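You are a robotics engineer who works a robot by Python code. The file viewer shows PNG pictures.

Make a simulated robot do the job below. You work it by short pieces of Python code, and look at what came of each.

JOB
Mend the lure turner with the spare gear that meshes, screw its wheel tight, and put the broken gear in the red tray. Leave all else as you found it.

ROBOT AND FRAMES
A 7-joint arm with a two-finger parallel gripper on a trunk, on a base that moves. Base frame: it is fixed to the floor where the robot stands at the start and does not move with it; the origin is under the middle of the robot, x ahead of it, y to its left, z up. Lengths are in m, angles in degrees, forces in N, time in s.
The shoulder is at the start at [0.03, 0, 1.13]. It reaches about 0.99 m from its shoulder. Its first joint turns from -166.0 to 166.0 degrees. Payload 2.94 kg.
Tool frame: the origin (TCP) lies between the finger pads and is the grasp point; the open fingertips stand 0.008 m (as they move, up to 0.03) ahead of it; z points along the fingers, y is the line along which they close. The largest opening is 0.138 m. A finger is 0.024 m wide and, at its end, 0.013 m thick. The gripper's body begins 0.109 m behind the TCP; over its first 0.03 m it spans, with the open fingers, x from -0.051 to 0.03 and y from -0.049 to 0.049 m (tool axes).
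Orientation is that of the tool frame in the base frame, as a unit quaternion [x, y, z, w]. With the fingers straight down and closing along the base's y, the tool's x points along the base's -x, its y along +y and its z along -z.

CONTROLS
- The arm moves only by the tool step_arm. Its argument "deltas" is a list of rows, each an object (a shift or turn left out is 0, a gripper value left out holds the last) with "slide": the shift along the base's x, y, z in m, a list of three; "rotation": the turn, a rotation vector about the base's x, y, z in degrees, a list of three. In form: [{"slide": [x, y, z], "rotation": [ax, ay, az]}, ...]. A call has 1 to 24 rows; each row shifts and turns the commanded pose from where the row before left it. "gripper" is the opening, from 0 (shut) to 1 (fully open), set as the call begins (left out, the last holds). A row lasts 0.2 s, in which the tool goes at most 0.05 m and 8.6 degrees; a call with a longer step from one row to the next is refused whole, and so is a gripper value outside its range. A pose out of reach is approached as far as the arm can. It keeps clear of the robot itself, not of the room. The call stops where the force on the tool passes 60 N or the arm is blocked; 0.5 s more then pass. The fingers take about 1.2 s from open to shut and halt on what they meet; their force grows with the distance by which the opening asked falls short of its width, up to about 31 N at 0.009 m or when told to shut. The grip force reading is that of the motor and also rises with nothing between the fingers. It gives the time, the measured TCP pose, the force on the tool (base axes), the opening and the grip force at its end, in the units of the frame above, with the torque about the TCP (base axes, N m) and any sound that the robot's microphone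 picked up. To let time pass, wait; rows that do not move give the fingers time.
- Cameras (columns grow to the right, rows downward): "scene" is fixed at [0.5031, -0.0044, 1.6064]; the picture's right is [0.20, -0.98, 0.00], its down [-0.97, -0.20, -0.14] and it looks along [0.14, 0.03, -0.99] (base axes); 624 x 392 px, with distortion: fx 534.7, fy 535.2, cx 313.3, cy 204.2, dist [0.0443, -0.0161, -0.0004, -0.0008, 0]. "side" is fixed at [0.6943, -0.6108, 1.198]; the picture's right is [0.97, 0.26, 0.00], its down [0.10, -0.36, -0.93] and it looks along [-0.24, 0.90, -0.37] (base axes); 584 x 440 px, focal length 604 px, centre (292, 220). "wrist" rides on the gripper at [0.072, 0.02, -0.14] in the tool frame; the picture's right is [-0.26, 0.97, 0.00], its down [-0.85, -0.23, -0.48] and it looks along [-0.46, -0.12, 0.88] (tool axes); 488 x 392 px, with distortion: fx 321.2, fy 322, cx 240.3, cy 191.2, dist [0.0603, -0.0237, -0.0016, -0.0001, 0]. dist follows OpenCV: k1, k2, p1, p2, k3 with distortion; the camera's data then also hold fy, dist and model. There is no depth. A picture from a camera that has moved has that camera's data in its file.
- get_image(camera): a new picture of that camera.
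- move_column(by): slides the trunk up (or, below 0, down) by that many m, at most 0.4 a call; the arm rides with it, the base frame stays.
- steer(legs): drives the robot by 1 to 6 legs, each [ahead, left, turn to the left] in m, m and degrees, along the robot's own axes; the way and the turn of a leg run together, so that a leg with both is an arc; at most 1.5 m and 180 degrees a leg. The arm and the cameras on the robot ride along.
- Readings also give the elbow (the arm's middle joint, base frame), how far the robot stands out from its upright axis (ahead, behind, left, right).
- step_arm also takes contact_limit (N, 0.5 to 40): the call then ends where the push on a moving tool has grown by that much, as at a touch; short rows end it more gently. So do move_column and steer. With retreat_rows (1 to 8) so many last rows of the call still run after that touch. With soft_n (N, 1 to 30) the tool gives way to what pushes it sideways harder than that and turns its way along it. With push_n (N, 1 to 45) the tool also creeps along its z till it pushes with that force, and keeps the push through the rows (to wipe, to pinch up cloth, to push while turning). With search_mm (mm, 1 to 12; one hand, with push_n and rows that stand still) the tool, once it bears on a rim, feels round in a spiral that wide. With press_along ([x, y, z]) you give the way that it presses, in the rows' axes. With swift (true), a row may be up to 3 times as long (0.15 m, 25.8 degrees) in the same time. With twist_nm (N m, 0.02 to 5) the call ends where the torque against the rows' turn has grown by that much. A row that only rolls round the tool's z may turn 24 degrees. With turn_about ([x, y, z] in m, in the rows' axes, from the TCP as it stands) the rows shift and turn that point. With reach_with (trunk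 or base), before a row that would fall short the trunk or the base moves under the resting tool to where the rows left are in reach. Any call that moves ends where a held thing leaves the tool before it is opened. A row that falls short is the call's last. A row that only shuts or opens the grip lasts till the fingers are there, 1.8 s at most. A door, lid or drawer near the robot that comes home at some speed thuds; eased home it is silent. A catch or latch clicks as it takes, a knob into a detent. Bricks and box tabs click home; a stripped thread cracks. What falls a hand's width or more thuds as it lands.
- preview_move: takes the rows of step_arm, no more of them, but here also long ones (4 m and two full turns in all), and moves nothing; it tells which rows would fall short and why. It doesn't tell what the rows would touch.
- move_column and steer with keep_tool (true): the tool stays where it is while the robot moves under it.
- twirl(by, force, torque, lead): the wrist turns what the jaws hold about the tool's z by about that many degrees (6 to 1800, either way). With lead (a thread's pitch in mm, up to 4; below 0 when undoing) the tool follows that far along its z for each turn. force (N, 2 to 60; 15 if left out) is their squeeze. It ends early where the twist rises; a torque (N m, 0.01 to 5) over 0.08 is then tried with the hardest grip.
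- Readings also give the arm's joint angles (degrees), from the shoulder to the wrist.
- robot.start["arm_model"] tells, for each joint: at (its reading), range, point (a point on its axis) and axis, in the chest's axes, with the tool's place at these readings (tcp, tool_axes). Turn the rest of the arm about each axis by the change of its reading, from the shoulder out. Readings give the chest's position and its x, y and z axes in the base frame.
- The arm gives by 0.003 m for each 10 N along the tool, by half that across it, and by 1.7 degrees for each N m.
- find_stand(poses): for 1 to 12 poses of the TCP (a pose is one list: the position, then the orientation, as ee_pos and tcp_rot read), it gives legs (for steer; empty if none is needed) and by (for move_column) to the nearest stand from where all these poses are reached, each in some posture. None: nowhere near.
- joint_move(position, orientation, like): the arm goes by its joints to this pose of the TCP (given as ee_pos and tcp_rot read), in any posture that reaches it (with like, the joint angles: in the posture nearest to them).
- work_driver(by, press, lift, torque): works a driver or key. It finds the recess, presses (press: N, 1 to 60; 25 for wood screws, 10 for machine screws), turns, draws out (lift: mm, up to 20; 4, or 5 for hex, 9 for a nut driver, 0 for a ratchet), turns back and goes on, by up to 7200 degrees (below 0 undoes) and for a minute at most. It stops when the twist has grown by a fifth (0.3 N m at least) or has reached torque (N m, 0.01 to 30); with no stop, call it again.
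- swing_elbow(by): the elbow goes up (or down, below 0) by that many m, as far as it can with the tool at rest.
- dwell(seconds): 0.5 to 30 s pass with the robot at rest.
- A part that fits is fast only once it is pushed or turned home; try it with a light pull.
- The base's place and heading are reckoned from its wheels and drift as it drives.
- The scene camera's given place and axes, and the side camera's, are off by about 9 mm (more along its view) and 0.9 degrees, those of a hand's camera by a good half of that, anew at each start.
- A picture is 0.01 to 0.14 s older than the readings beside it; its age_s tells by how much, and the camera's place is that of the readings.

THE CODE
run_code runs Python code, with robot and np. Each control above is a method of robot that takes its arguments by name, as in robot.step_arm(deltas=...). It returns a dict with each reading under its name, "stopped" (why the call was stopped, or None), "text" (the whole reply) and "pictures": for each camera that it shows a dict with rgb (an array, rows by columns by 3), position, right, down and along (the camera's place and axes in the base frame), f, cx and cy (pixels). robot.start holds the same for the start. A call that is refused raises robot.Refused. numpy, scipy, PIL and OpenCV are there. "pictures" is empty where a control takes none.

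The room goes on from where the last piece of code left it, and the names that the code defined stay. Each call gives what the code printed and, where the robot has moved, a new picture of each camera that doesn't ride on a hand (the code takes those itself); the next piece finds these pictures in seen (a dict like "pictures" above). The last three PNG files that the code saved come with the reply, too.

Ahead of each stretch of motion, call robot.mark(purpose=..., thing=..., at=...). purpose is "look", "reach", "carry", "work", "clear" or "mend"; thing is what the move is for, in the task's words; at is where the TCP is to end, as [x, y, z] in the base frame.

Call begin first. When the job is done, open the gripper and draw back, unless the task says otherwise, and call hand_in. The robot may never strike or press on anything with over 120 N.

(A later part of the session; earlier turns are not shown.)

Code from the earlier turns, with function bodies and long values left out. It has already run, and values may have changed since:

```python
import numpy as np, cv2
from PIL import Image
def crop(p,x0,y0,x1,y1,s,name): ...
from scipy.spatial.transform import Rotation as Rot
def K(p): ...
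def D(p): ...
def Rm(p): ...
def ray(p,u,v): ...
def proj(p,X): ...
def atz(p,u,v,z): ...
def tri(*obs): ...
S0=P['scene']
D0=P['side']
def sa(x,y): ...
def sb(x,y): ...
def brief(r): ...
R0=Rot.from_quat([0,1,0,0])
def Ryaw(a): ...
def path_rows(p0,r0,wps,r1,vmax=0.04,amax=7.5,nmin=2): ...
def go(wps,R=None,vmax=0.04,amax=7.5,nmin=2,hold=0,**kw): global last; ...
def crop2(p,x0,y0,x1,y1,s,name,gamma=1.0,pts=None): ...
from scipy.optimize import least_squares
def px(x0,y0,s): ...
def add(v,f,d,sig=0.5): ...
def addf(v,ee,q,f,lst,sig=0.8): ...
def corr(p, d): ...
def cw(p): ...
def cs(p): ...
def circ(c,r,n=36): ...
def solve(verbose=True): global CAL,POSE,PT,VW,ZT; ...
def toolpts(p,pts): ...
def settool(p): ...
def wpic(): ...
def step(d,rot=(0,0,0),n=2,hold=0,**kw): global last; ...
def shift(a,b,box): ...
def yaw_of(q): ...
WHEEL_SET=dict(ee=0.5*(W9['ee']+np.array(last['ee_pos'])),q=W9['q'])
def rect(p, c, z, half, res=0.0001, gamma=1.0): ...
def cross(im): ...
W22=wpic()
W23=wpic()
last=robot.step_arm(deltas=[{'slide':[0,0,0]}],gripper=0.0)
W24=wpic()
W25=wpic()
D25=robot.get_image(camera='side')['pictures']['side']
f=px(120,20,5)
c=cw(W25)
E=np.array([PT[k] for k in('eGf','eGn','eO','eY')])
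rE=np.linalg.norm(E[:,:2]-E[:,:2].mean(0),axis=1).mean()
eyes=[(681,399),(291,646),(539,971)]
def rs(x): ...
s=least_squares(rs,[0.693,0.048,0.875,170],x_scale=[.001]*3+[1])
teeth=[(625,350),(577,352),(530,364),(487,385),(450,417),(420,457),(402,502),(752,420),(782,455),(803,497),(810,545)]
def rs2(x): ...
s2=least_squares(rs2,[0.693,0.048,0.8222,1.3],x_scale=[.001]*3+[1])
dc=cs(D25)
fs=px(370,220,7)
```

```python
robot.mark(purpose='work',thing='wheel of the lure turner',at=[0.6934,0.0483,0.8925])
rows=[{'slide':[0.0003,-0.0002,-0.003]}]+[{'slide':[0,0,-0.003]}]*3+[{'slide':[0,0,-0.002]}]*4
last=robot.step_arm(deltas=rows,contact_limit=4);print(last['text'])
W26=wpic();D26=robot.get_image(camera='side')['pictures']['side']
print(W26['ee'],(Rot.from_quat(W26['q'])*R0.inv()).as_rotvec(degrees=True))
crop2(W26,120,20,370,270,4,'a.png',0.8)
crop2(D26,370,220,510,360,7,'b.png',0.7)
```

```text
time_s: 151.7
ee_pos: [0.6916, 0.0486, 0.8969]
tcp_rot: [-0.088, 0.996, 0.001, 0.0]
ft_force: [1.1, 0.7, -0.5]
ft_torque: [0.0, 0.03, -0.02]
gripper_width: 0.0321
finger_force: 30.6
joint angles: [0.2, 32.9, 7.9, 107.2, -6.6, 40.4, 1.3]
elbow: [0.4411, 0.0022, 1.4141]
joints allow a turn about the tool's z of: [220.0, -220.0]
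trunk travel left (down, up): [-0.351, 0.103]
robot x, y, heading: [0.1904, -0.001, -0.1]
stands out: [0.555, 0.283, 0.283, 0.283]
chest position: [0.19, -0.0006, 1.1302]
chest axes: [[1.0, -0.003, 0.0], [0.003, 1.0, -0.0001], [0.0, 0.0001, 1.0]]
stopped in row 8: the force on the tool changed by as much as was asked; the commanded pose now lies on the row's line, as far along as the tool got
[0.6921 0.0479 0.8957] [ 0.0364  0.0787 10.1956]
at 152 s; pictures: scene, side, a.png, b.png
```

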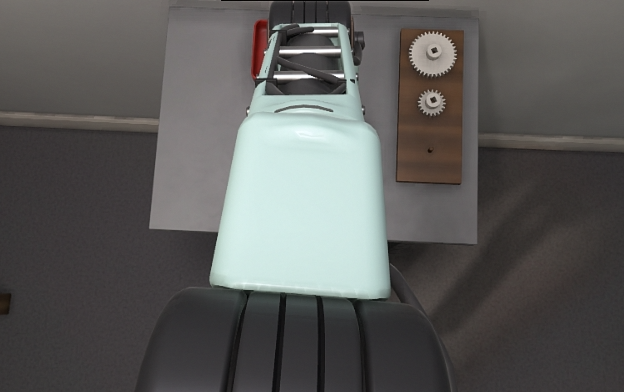

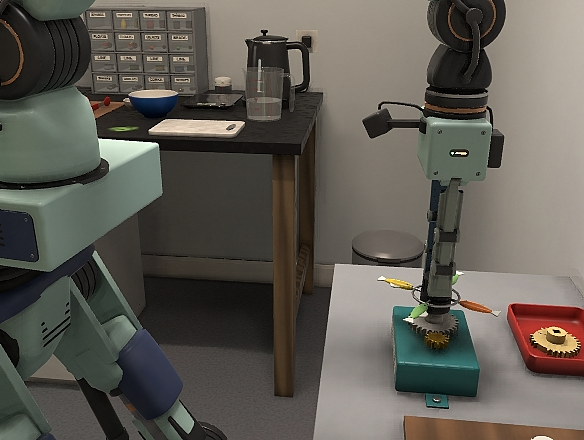

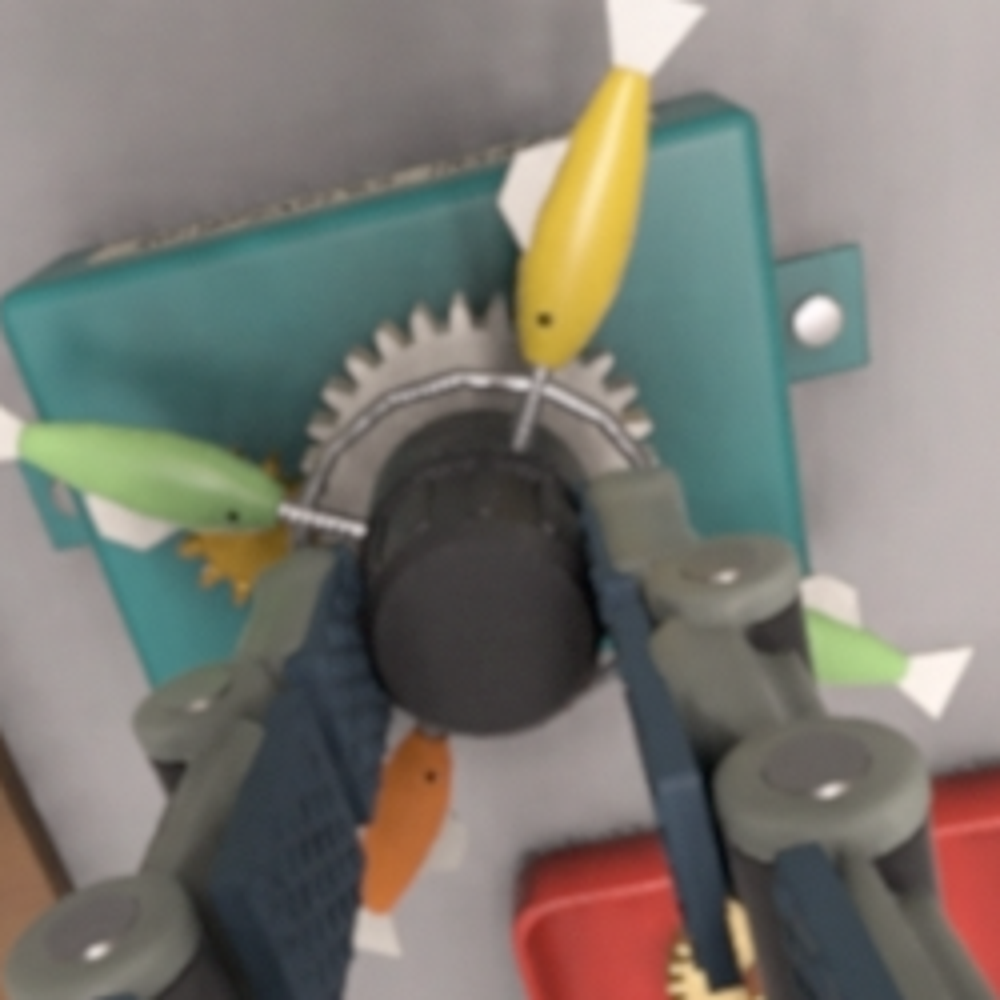

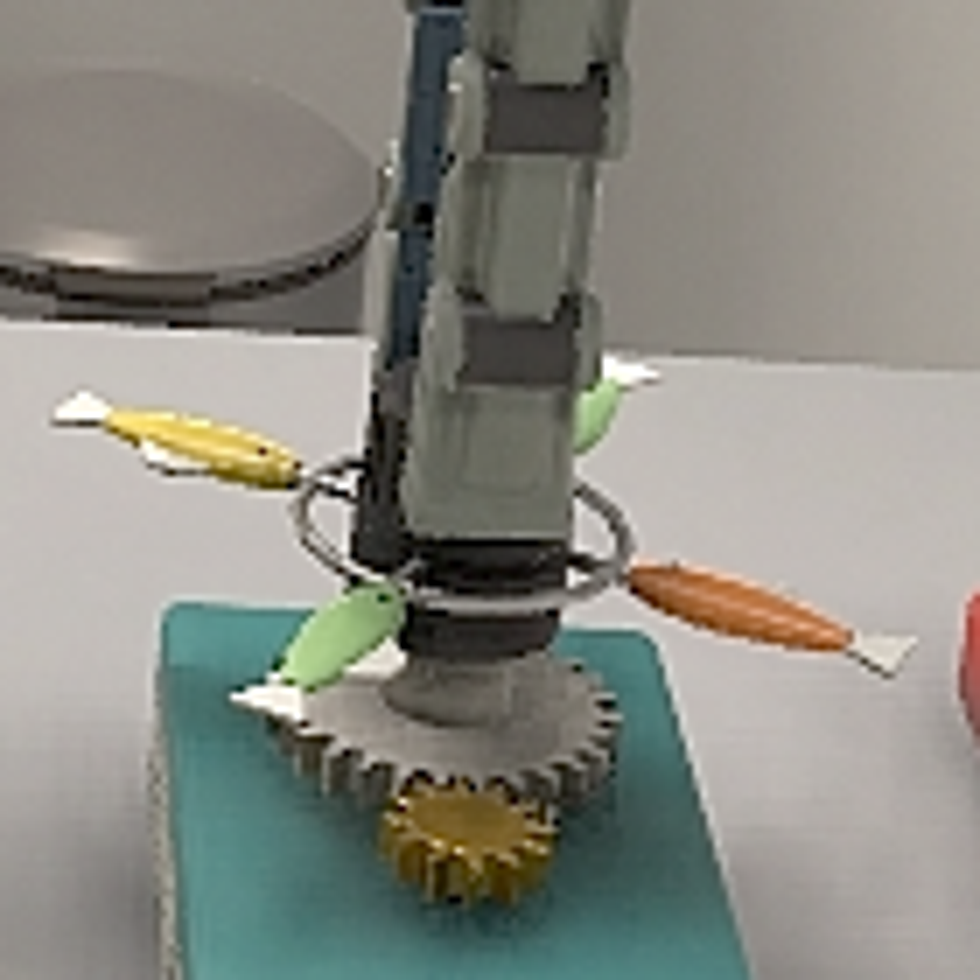

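```python
r=robot.twirl(by=1800,force=20,torque=0.35,lead=1.0);print(r['text']);last=r
W27=wpic();D27=robot.get_image(camera='side')['pictures']['side']
print(W27['ee'],(Rot.from_quat(W27['q'])*R0.inv()).as_rotvec(degrees=True))
crop2(W27,0,0,488,392,2,'a.png',0.8)
crop2(D27,370,220,510,360,7,'b.png',0.7)
```

```text
time_s: 210.4
ee_pos: [0.6926, 0.0493, 0.8935]
tcp_rot: [0.995, -0.096, 0.002, 0.001]
ft_force: [0.3, 0.2, 0.4]
mean force: [-0.16, 0.09, -0.01]
ft_torque: [0.01, 0.04, 0.03]
gripper_width: 0.0478
finger_force: 0.0
joint angles: [-41.1, 42.4, -45.8, 107.4, 40.5, 47.9, 165.1]
elbow: [0.4334, 0.1538, 1.3796]
trunk travel left (down, up): [-0.351, 0.103]
robot x, y, heading: [0.1904, -0.001, -0.1]
stands out: [0.594, 0.283, 0.283, 0.283]
chest position: [0.1888, 0.0005, 1.1311]
chest axes: [[1.0, -0.003, 0.0], [0.003, 1.0, 0.0], [0.0, 0.0, 1.0]]
fingers rolled: 1100.0
strokes: 7
[0.6941 0.0495 0.8925] [ -0.1997   0.0541 168.8893]
at 210 s; pictures: scene, side, a.png, b.png
```

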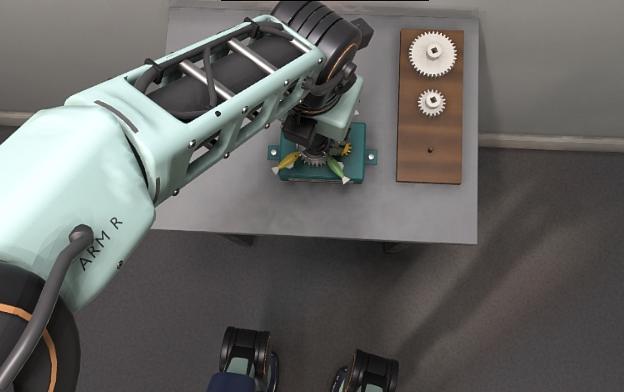

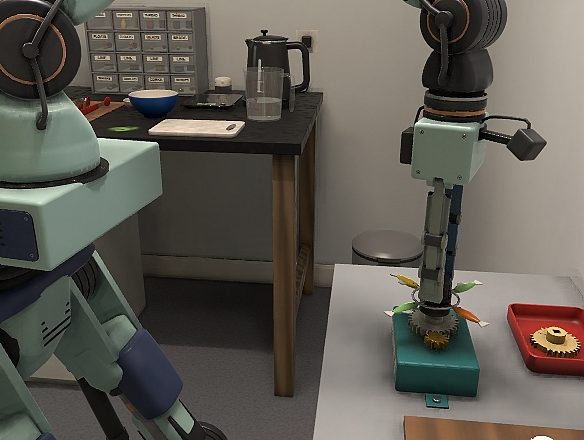

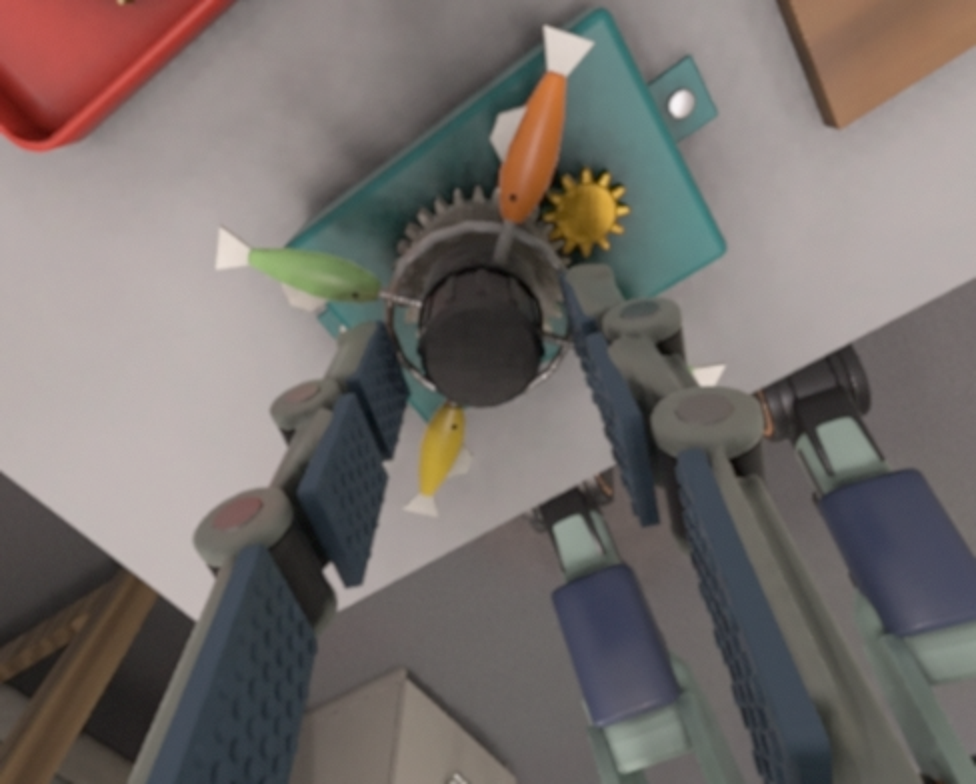

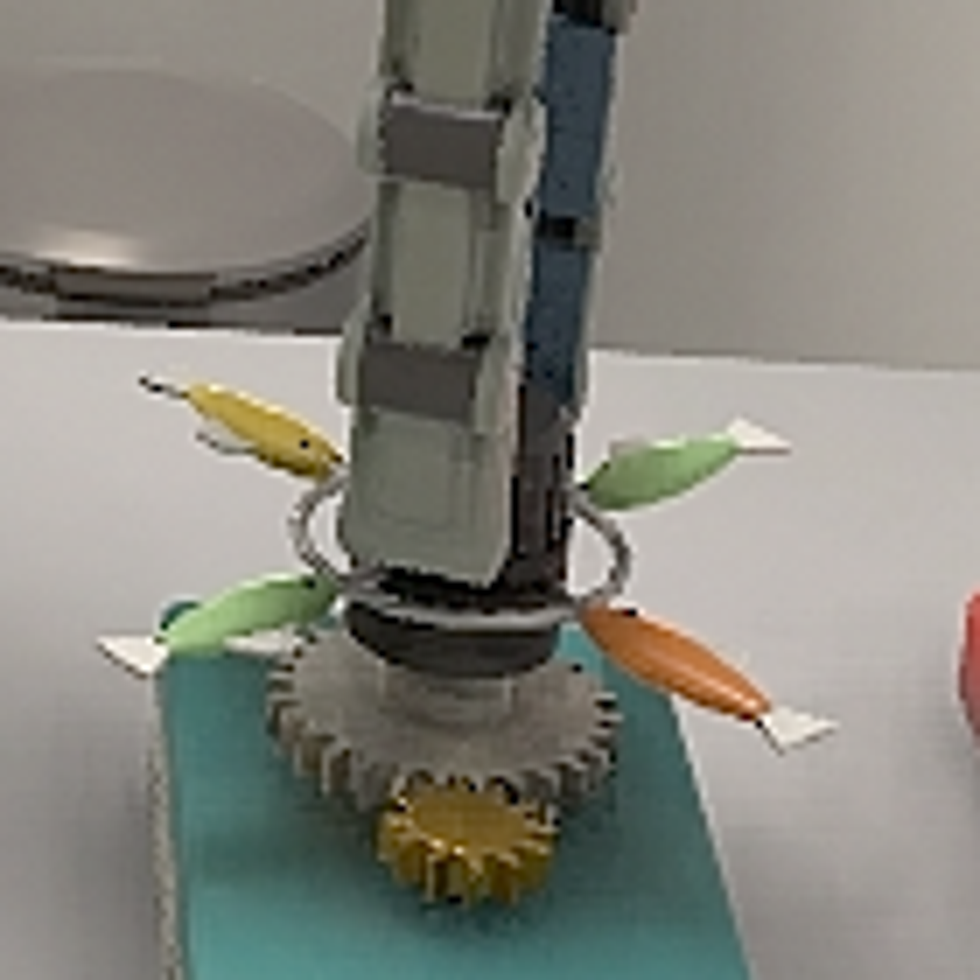

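```python
r=robot.twirl(by=720,force=20,torque=0.35,lead=1.0);print(r['text']);last=r
W28=wpic();D28=robot.get_image(camera='side')['pictures']['side']
print(W28['ee'],(Rot.from_quat(W28['q'])*R0.inv()).as_rotvec(degrees=True))
crop2(W28,0,0,488,392,2,'a.png',0.8)
crop2(D28,370,220,510,360,7,'b.png',0.7)
```

```text
time_s: 242.5
ee_pos: [0.6927, 0.049, 0.893]
tcp_rot: [0.893, 0.451, 0.002, 0.001]
ft_force: [-0.2, 0.5, -0.5]
mean force: [0.2, 0.11, -0.2]
ft_torque: [0.03, 0.02, 0.01]
gripper_width: 0.0471
finger_force: 0.0
joint angles: [-30.3, 37.0, -30.8, 107.5, 26.8, 42.7, 110.7]
elbow: [0.4383, 0.1066, 1.4021]
trunk travel left (down, up): [-0.351, 0.102]
robot x, y, heading: [0.1904, -0.001, -0.1]
stands out: [0.583, 0.283, 0.283, 0.283]
chest position: [0.1888, 0.0005, 1.1311]
chest axes: [[1.0, -0.003, 0.0], [0.003, 1.0, 0.0], [0.0, 0.0, 1.0]]
fingers rolled: 318.0
strokes: 4
stopped: the twist at the wrist rose to the torque asked for
[0.6935 0.0485 0.8915] [   0.1218   -0.2046 -126.3272]
at 243 s; pictures: scene, side, a.png, b.png
```

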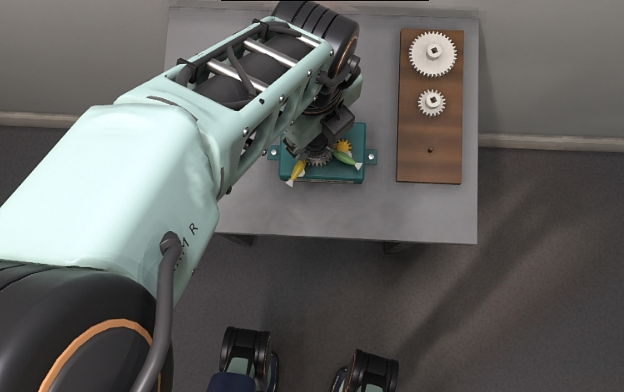

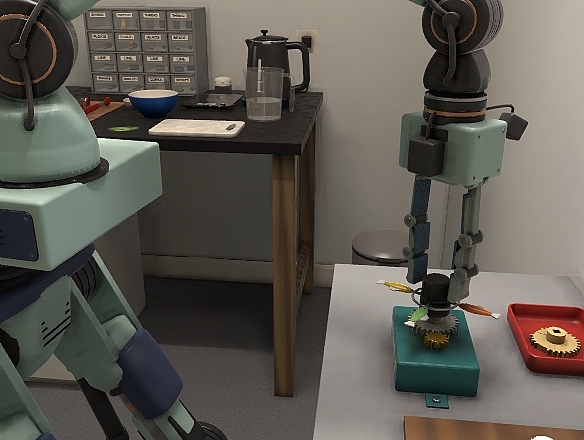

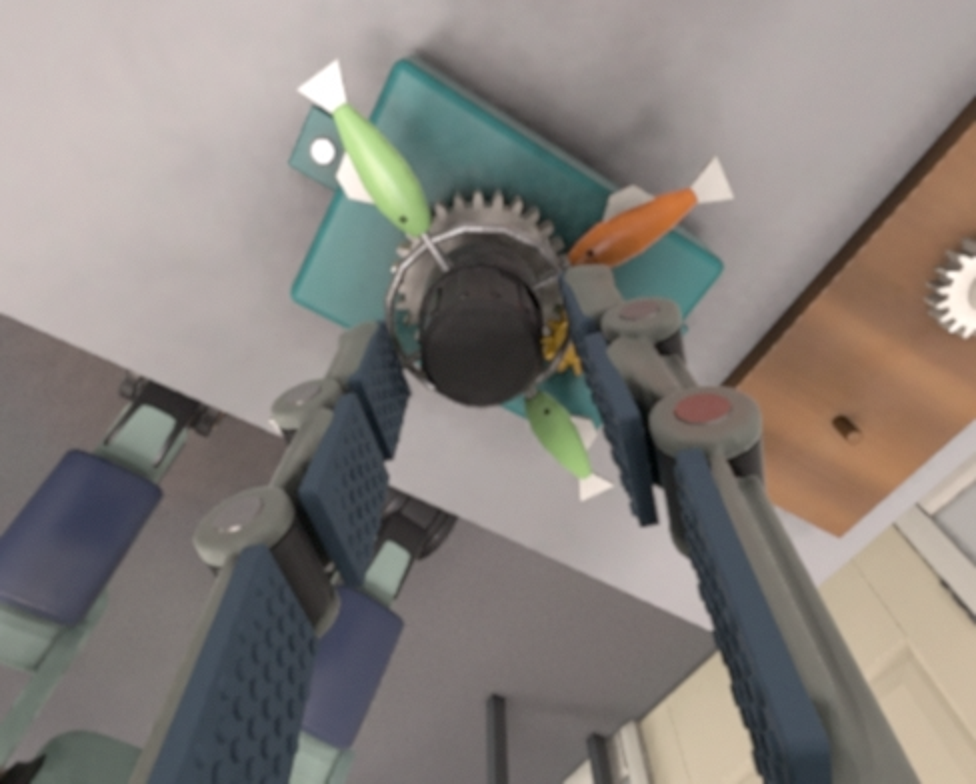

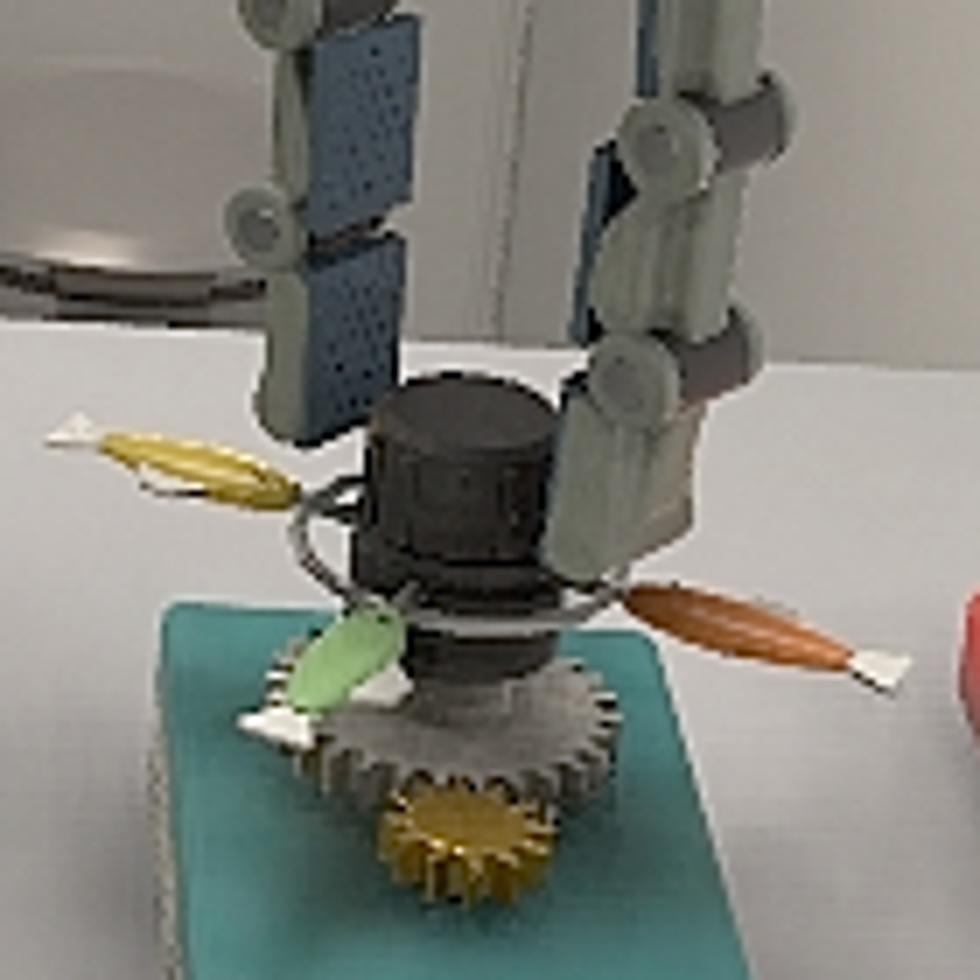

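```python
robot.mark(purpose='clear',thing='wheel of the lure turner',at=[0.60,0.05,1.03])
last['ee_pos']=list(0.5*(np.array(last['ee_pos'])+W28['ee']));last['tcp_rot']=list(W28['q'])
go([[0.693,0.049,0.97],[0.60,0.05,1.03]],None,gripper=0.7)
W29=wpic();D29=robot.get_image(camera='side')['pictures']['side'];S29=robot.get_image(camera='scene')['pictures']['scene']
def pair(a,b,box,s,name,g=1.0):
    x0,y0,x1,y1=box
    im=np.hstack([np.array(Image.fromarray((((p['rgb'][y0:y1,x0:x1]/255.)**g)*255).astype(np.uint8)).resize(((x1-x0)*s,(y1-y0)*s),Image.BICUBIC)) for p in(a,b)])
    Image.fromarray(im).save(name)
pair(D0,D29,(375,262,505,362),6,'a.png',0.75)
pair(S0,S29,(240,10,490,200),3,'b.png')
crop2(W29,0,0,488,392,2,'c.png',0.8)
```

```text
stopped None | time_s 244.2 | ee_pos [0.5997, 0.0504, 1.0307] | tcp_rot [0.892, 0.451, 0.003, 0.003] | ft_force [0.1, -0.1, 0.3] | ft_torque [-0.04, -0.01, 0.0] | gripper_width 0.0963 | finger_force 0.0 | joint angles [-45.8, 9.2, -41.1, 119.5, 7.4, 53.3, 126.9] |
at 244 s; pictures: scene, side, a.png, b.png, c.png
```

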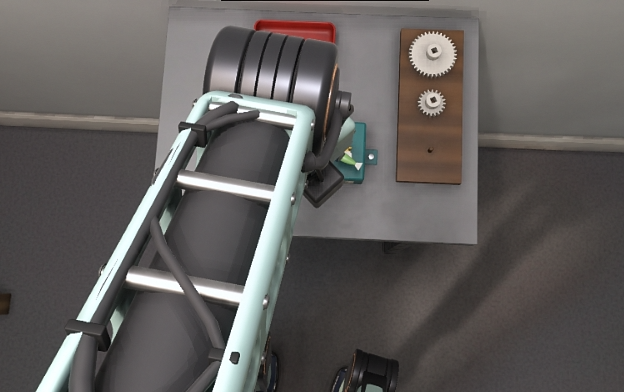

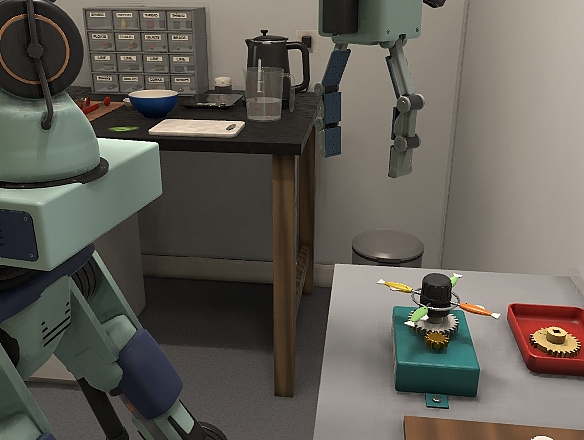

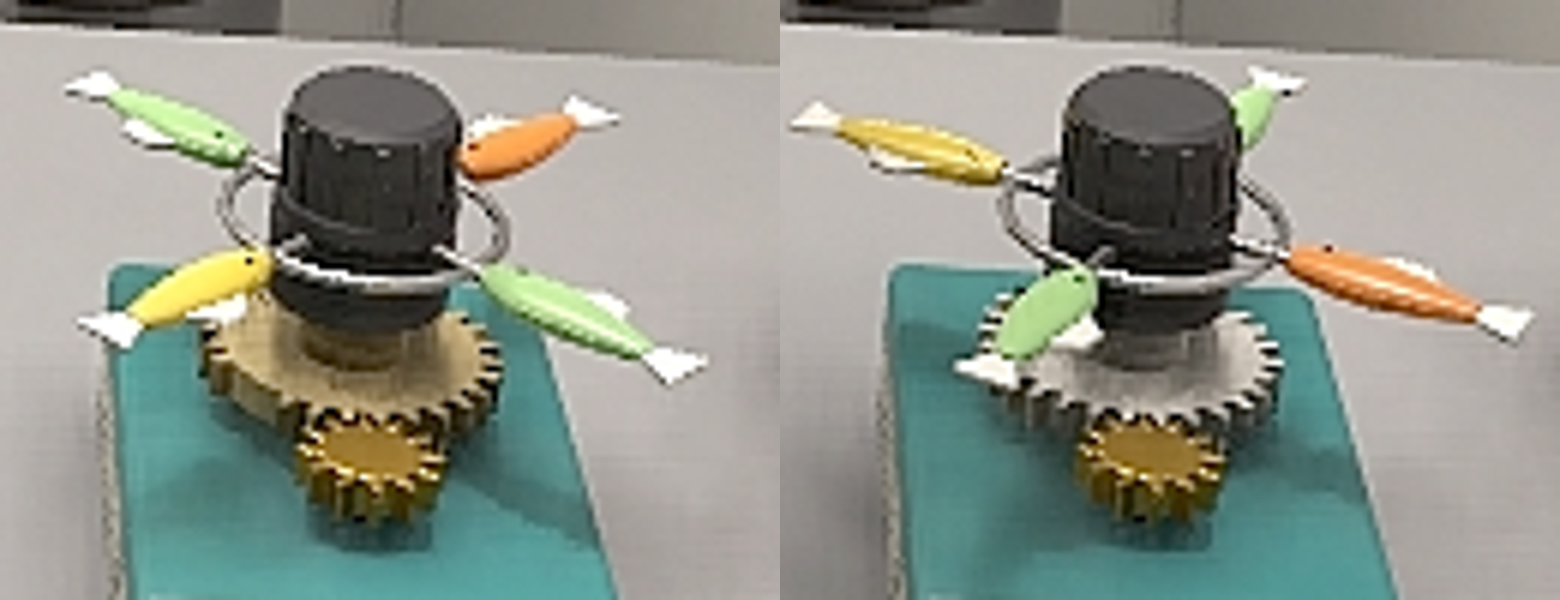

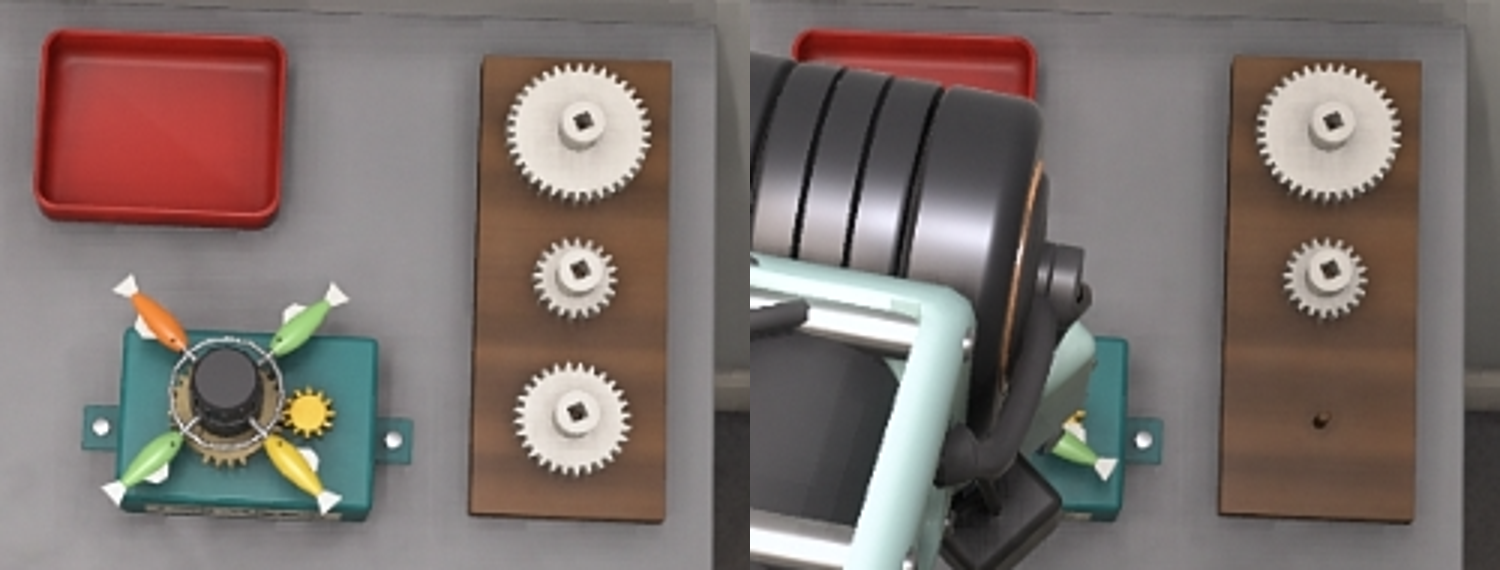

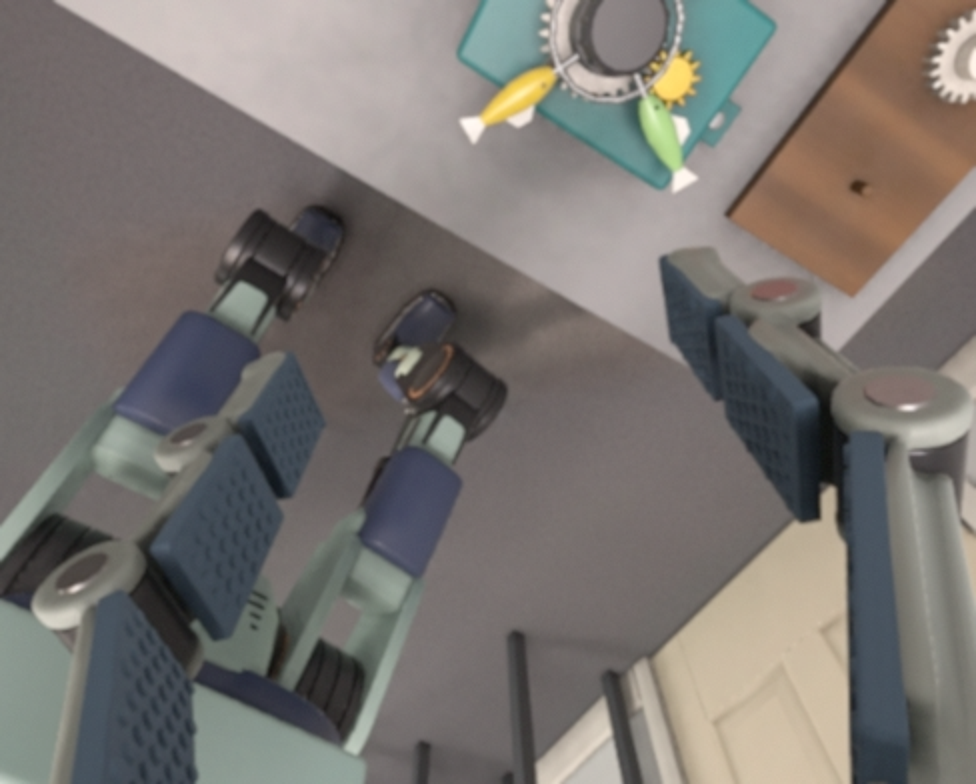

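Request:
hand_in()

```text
Handed in.
```

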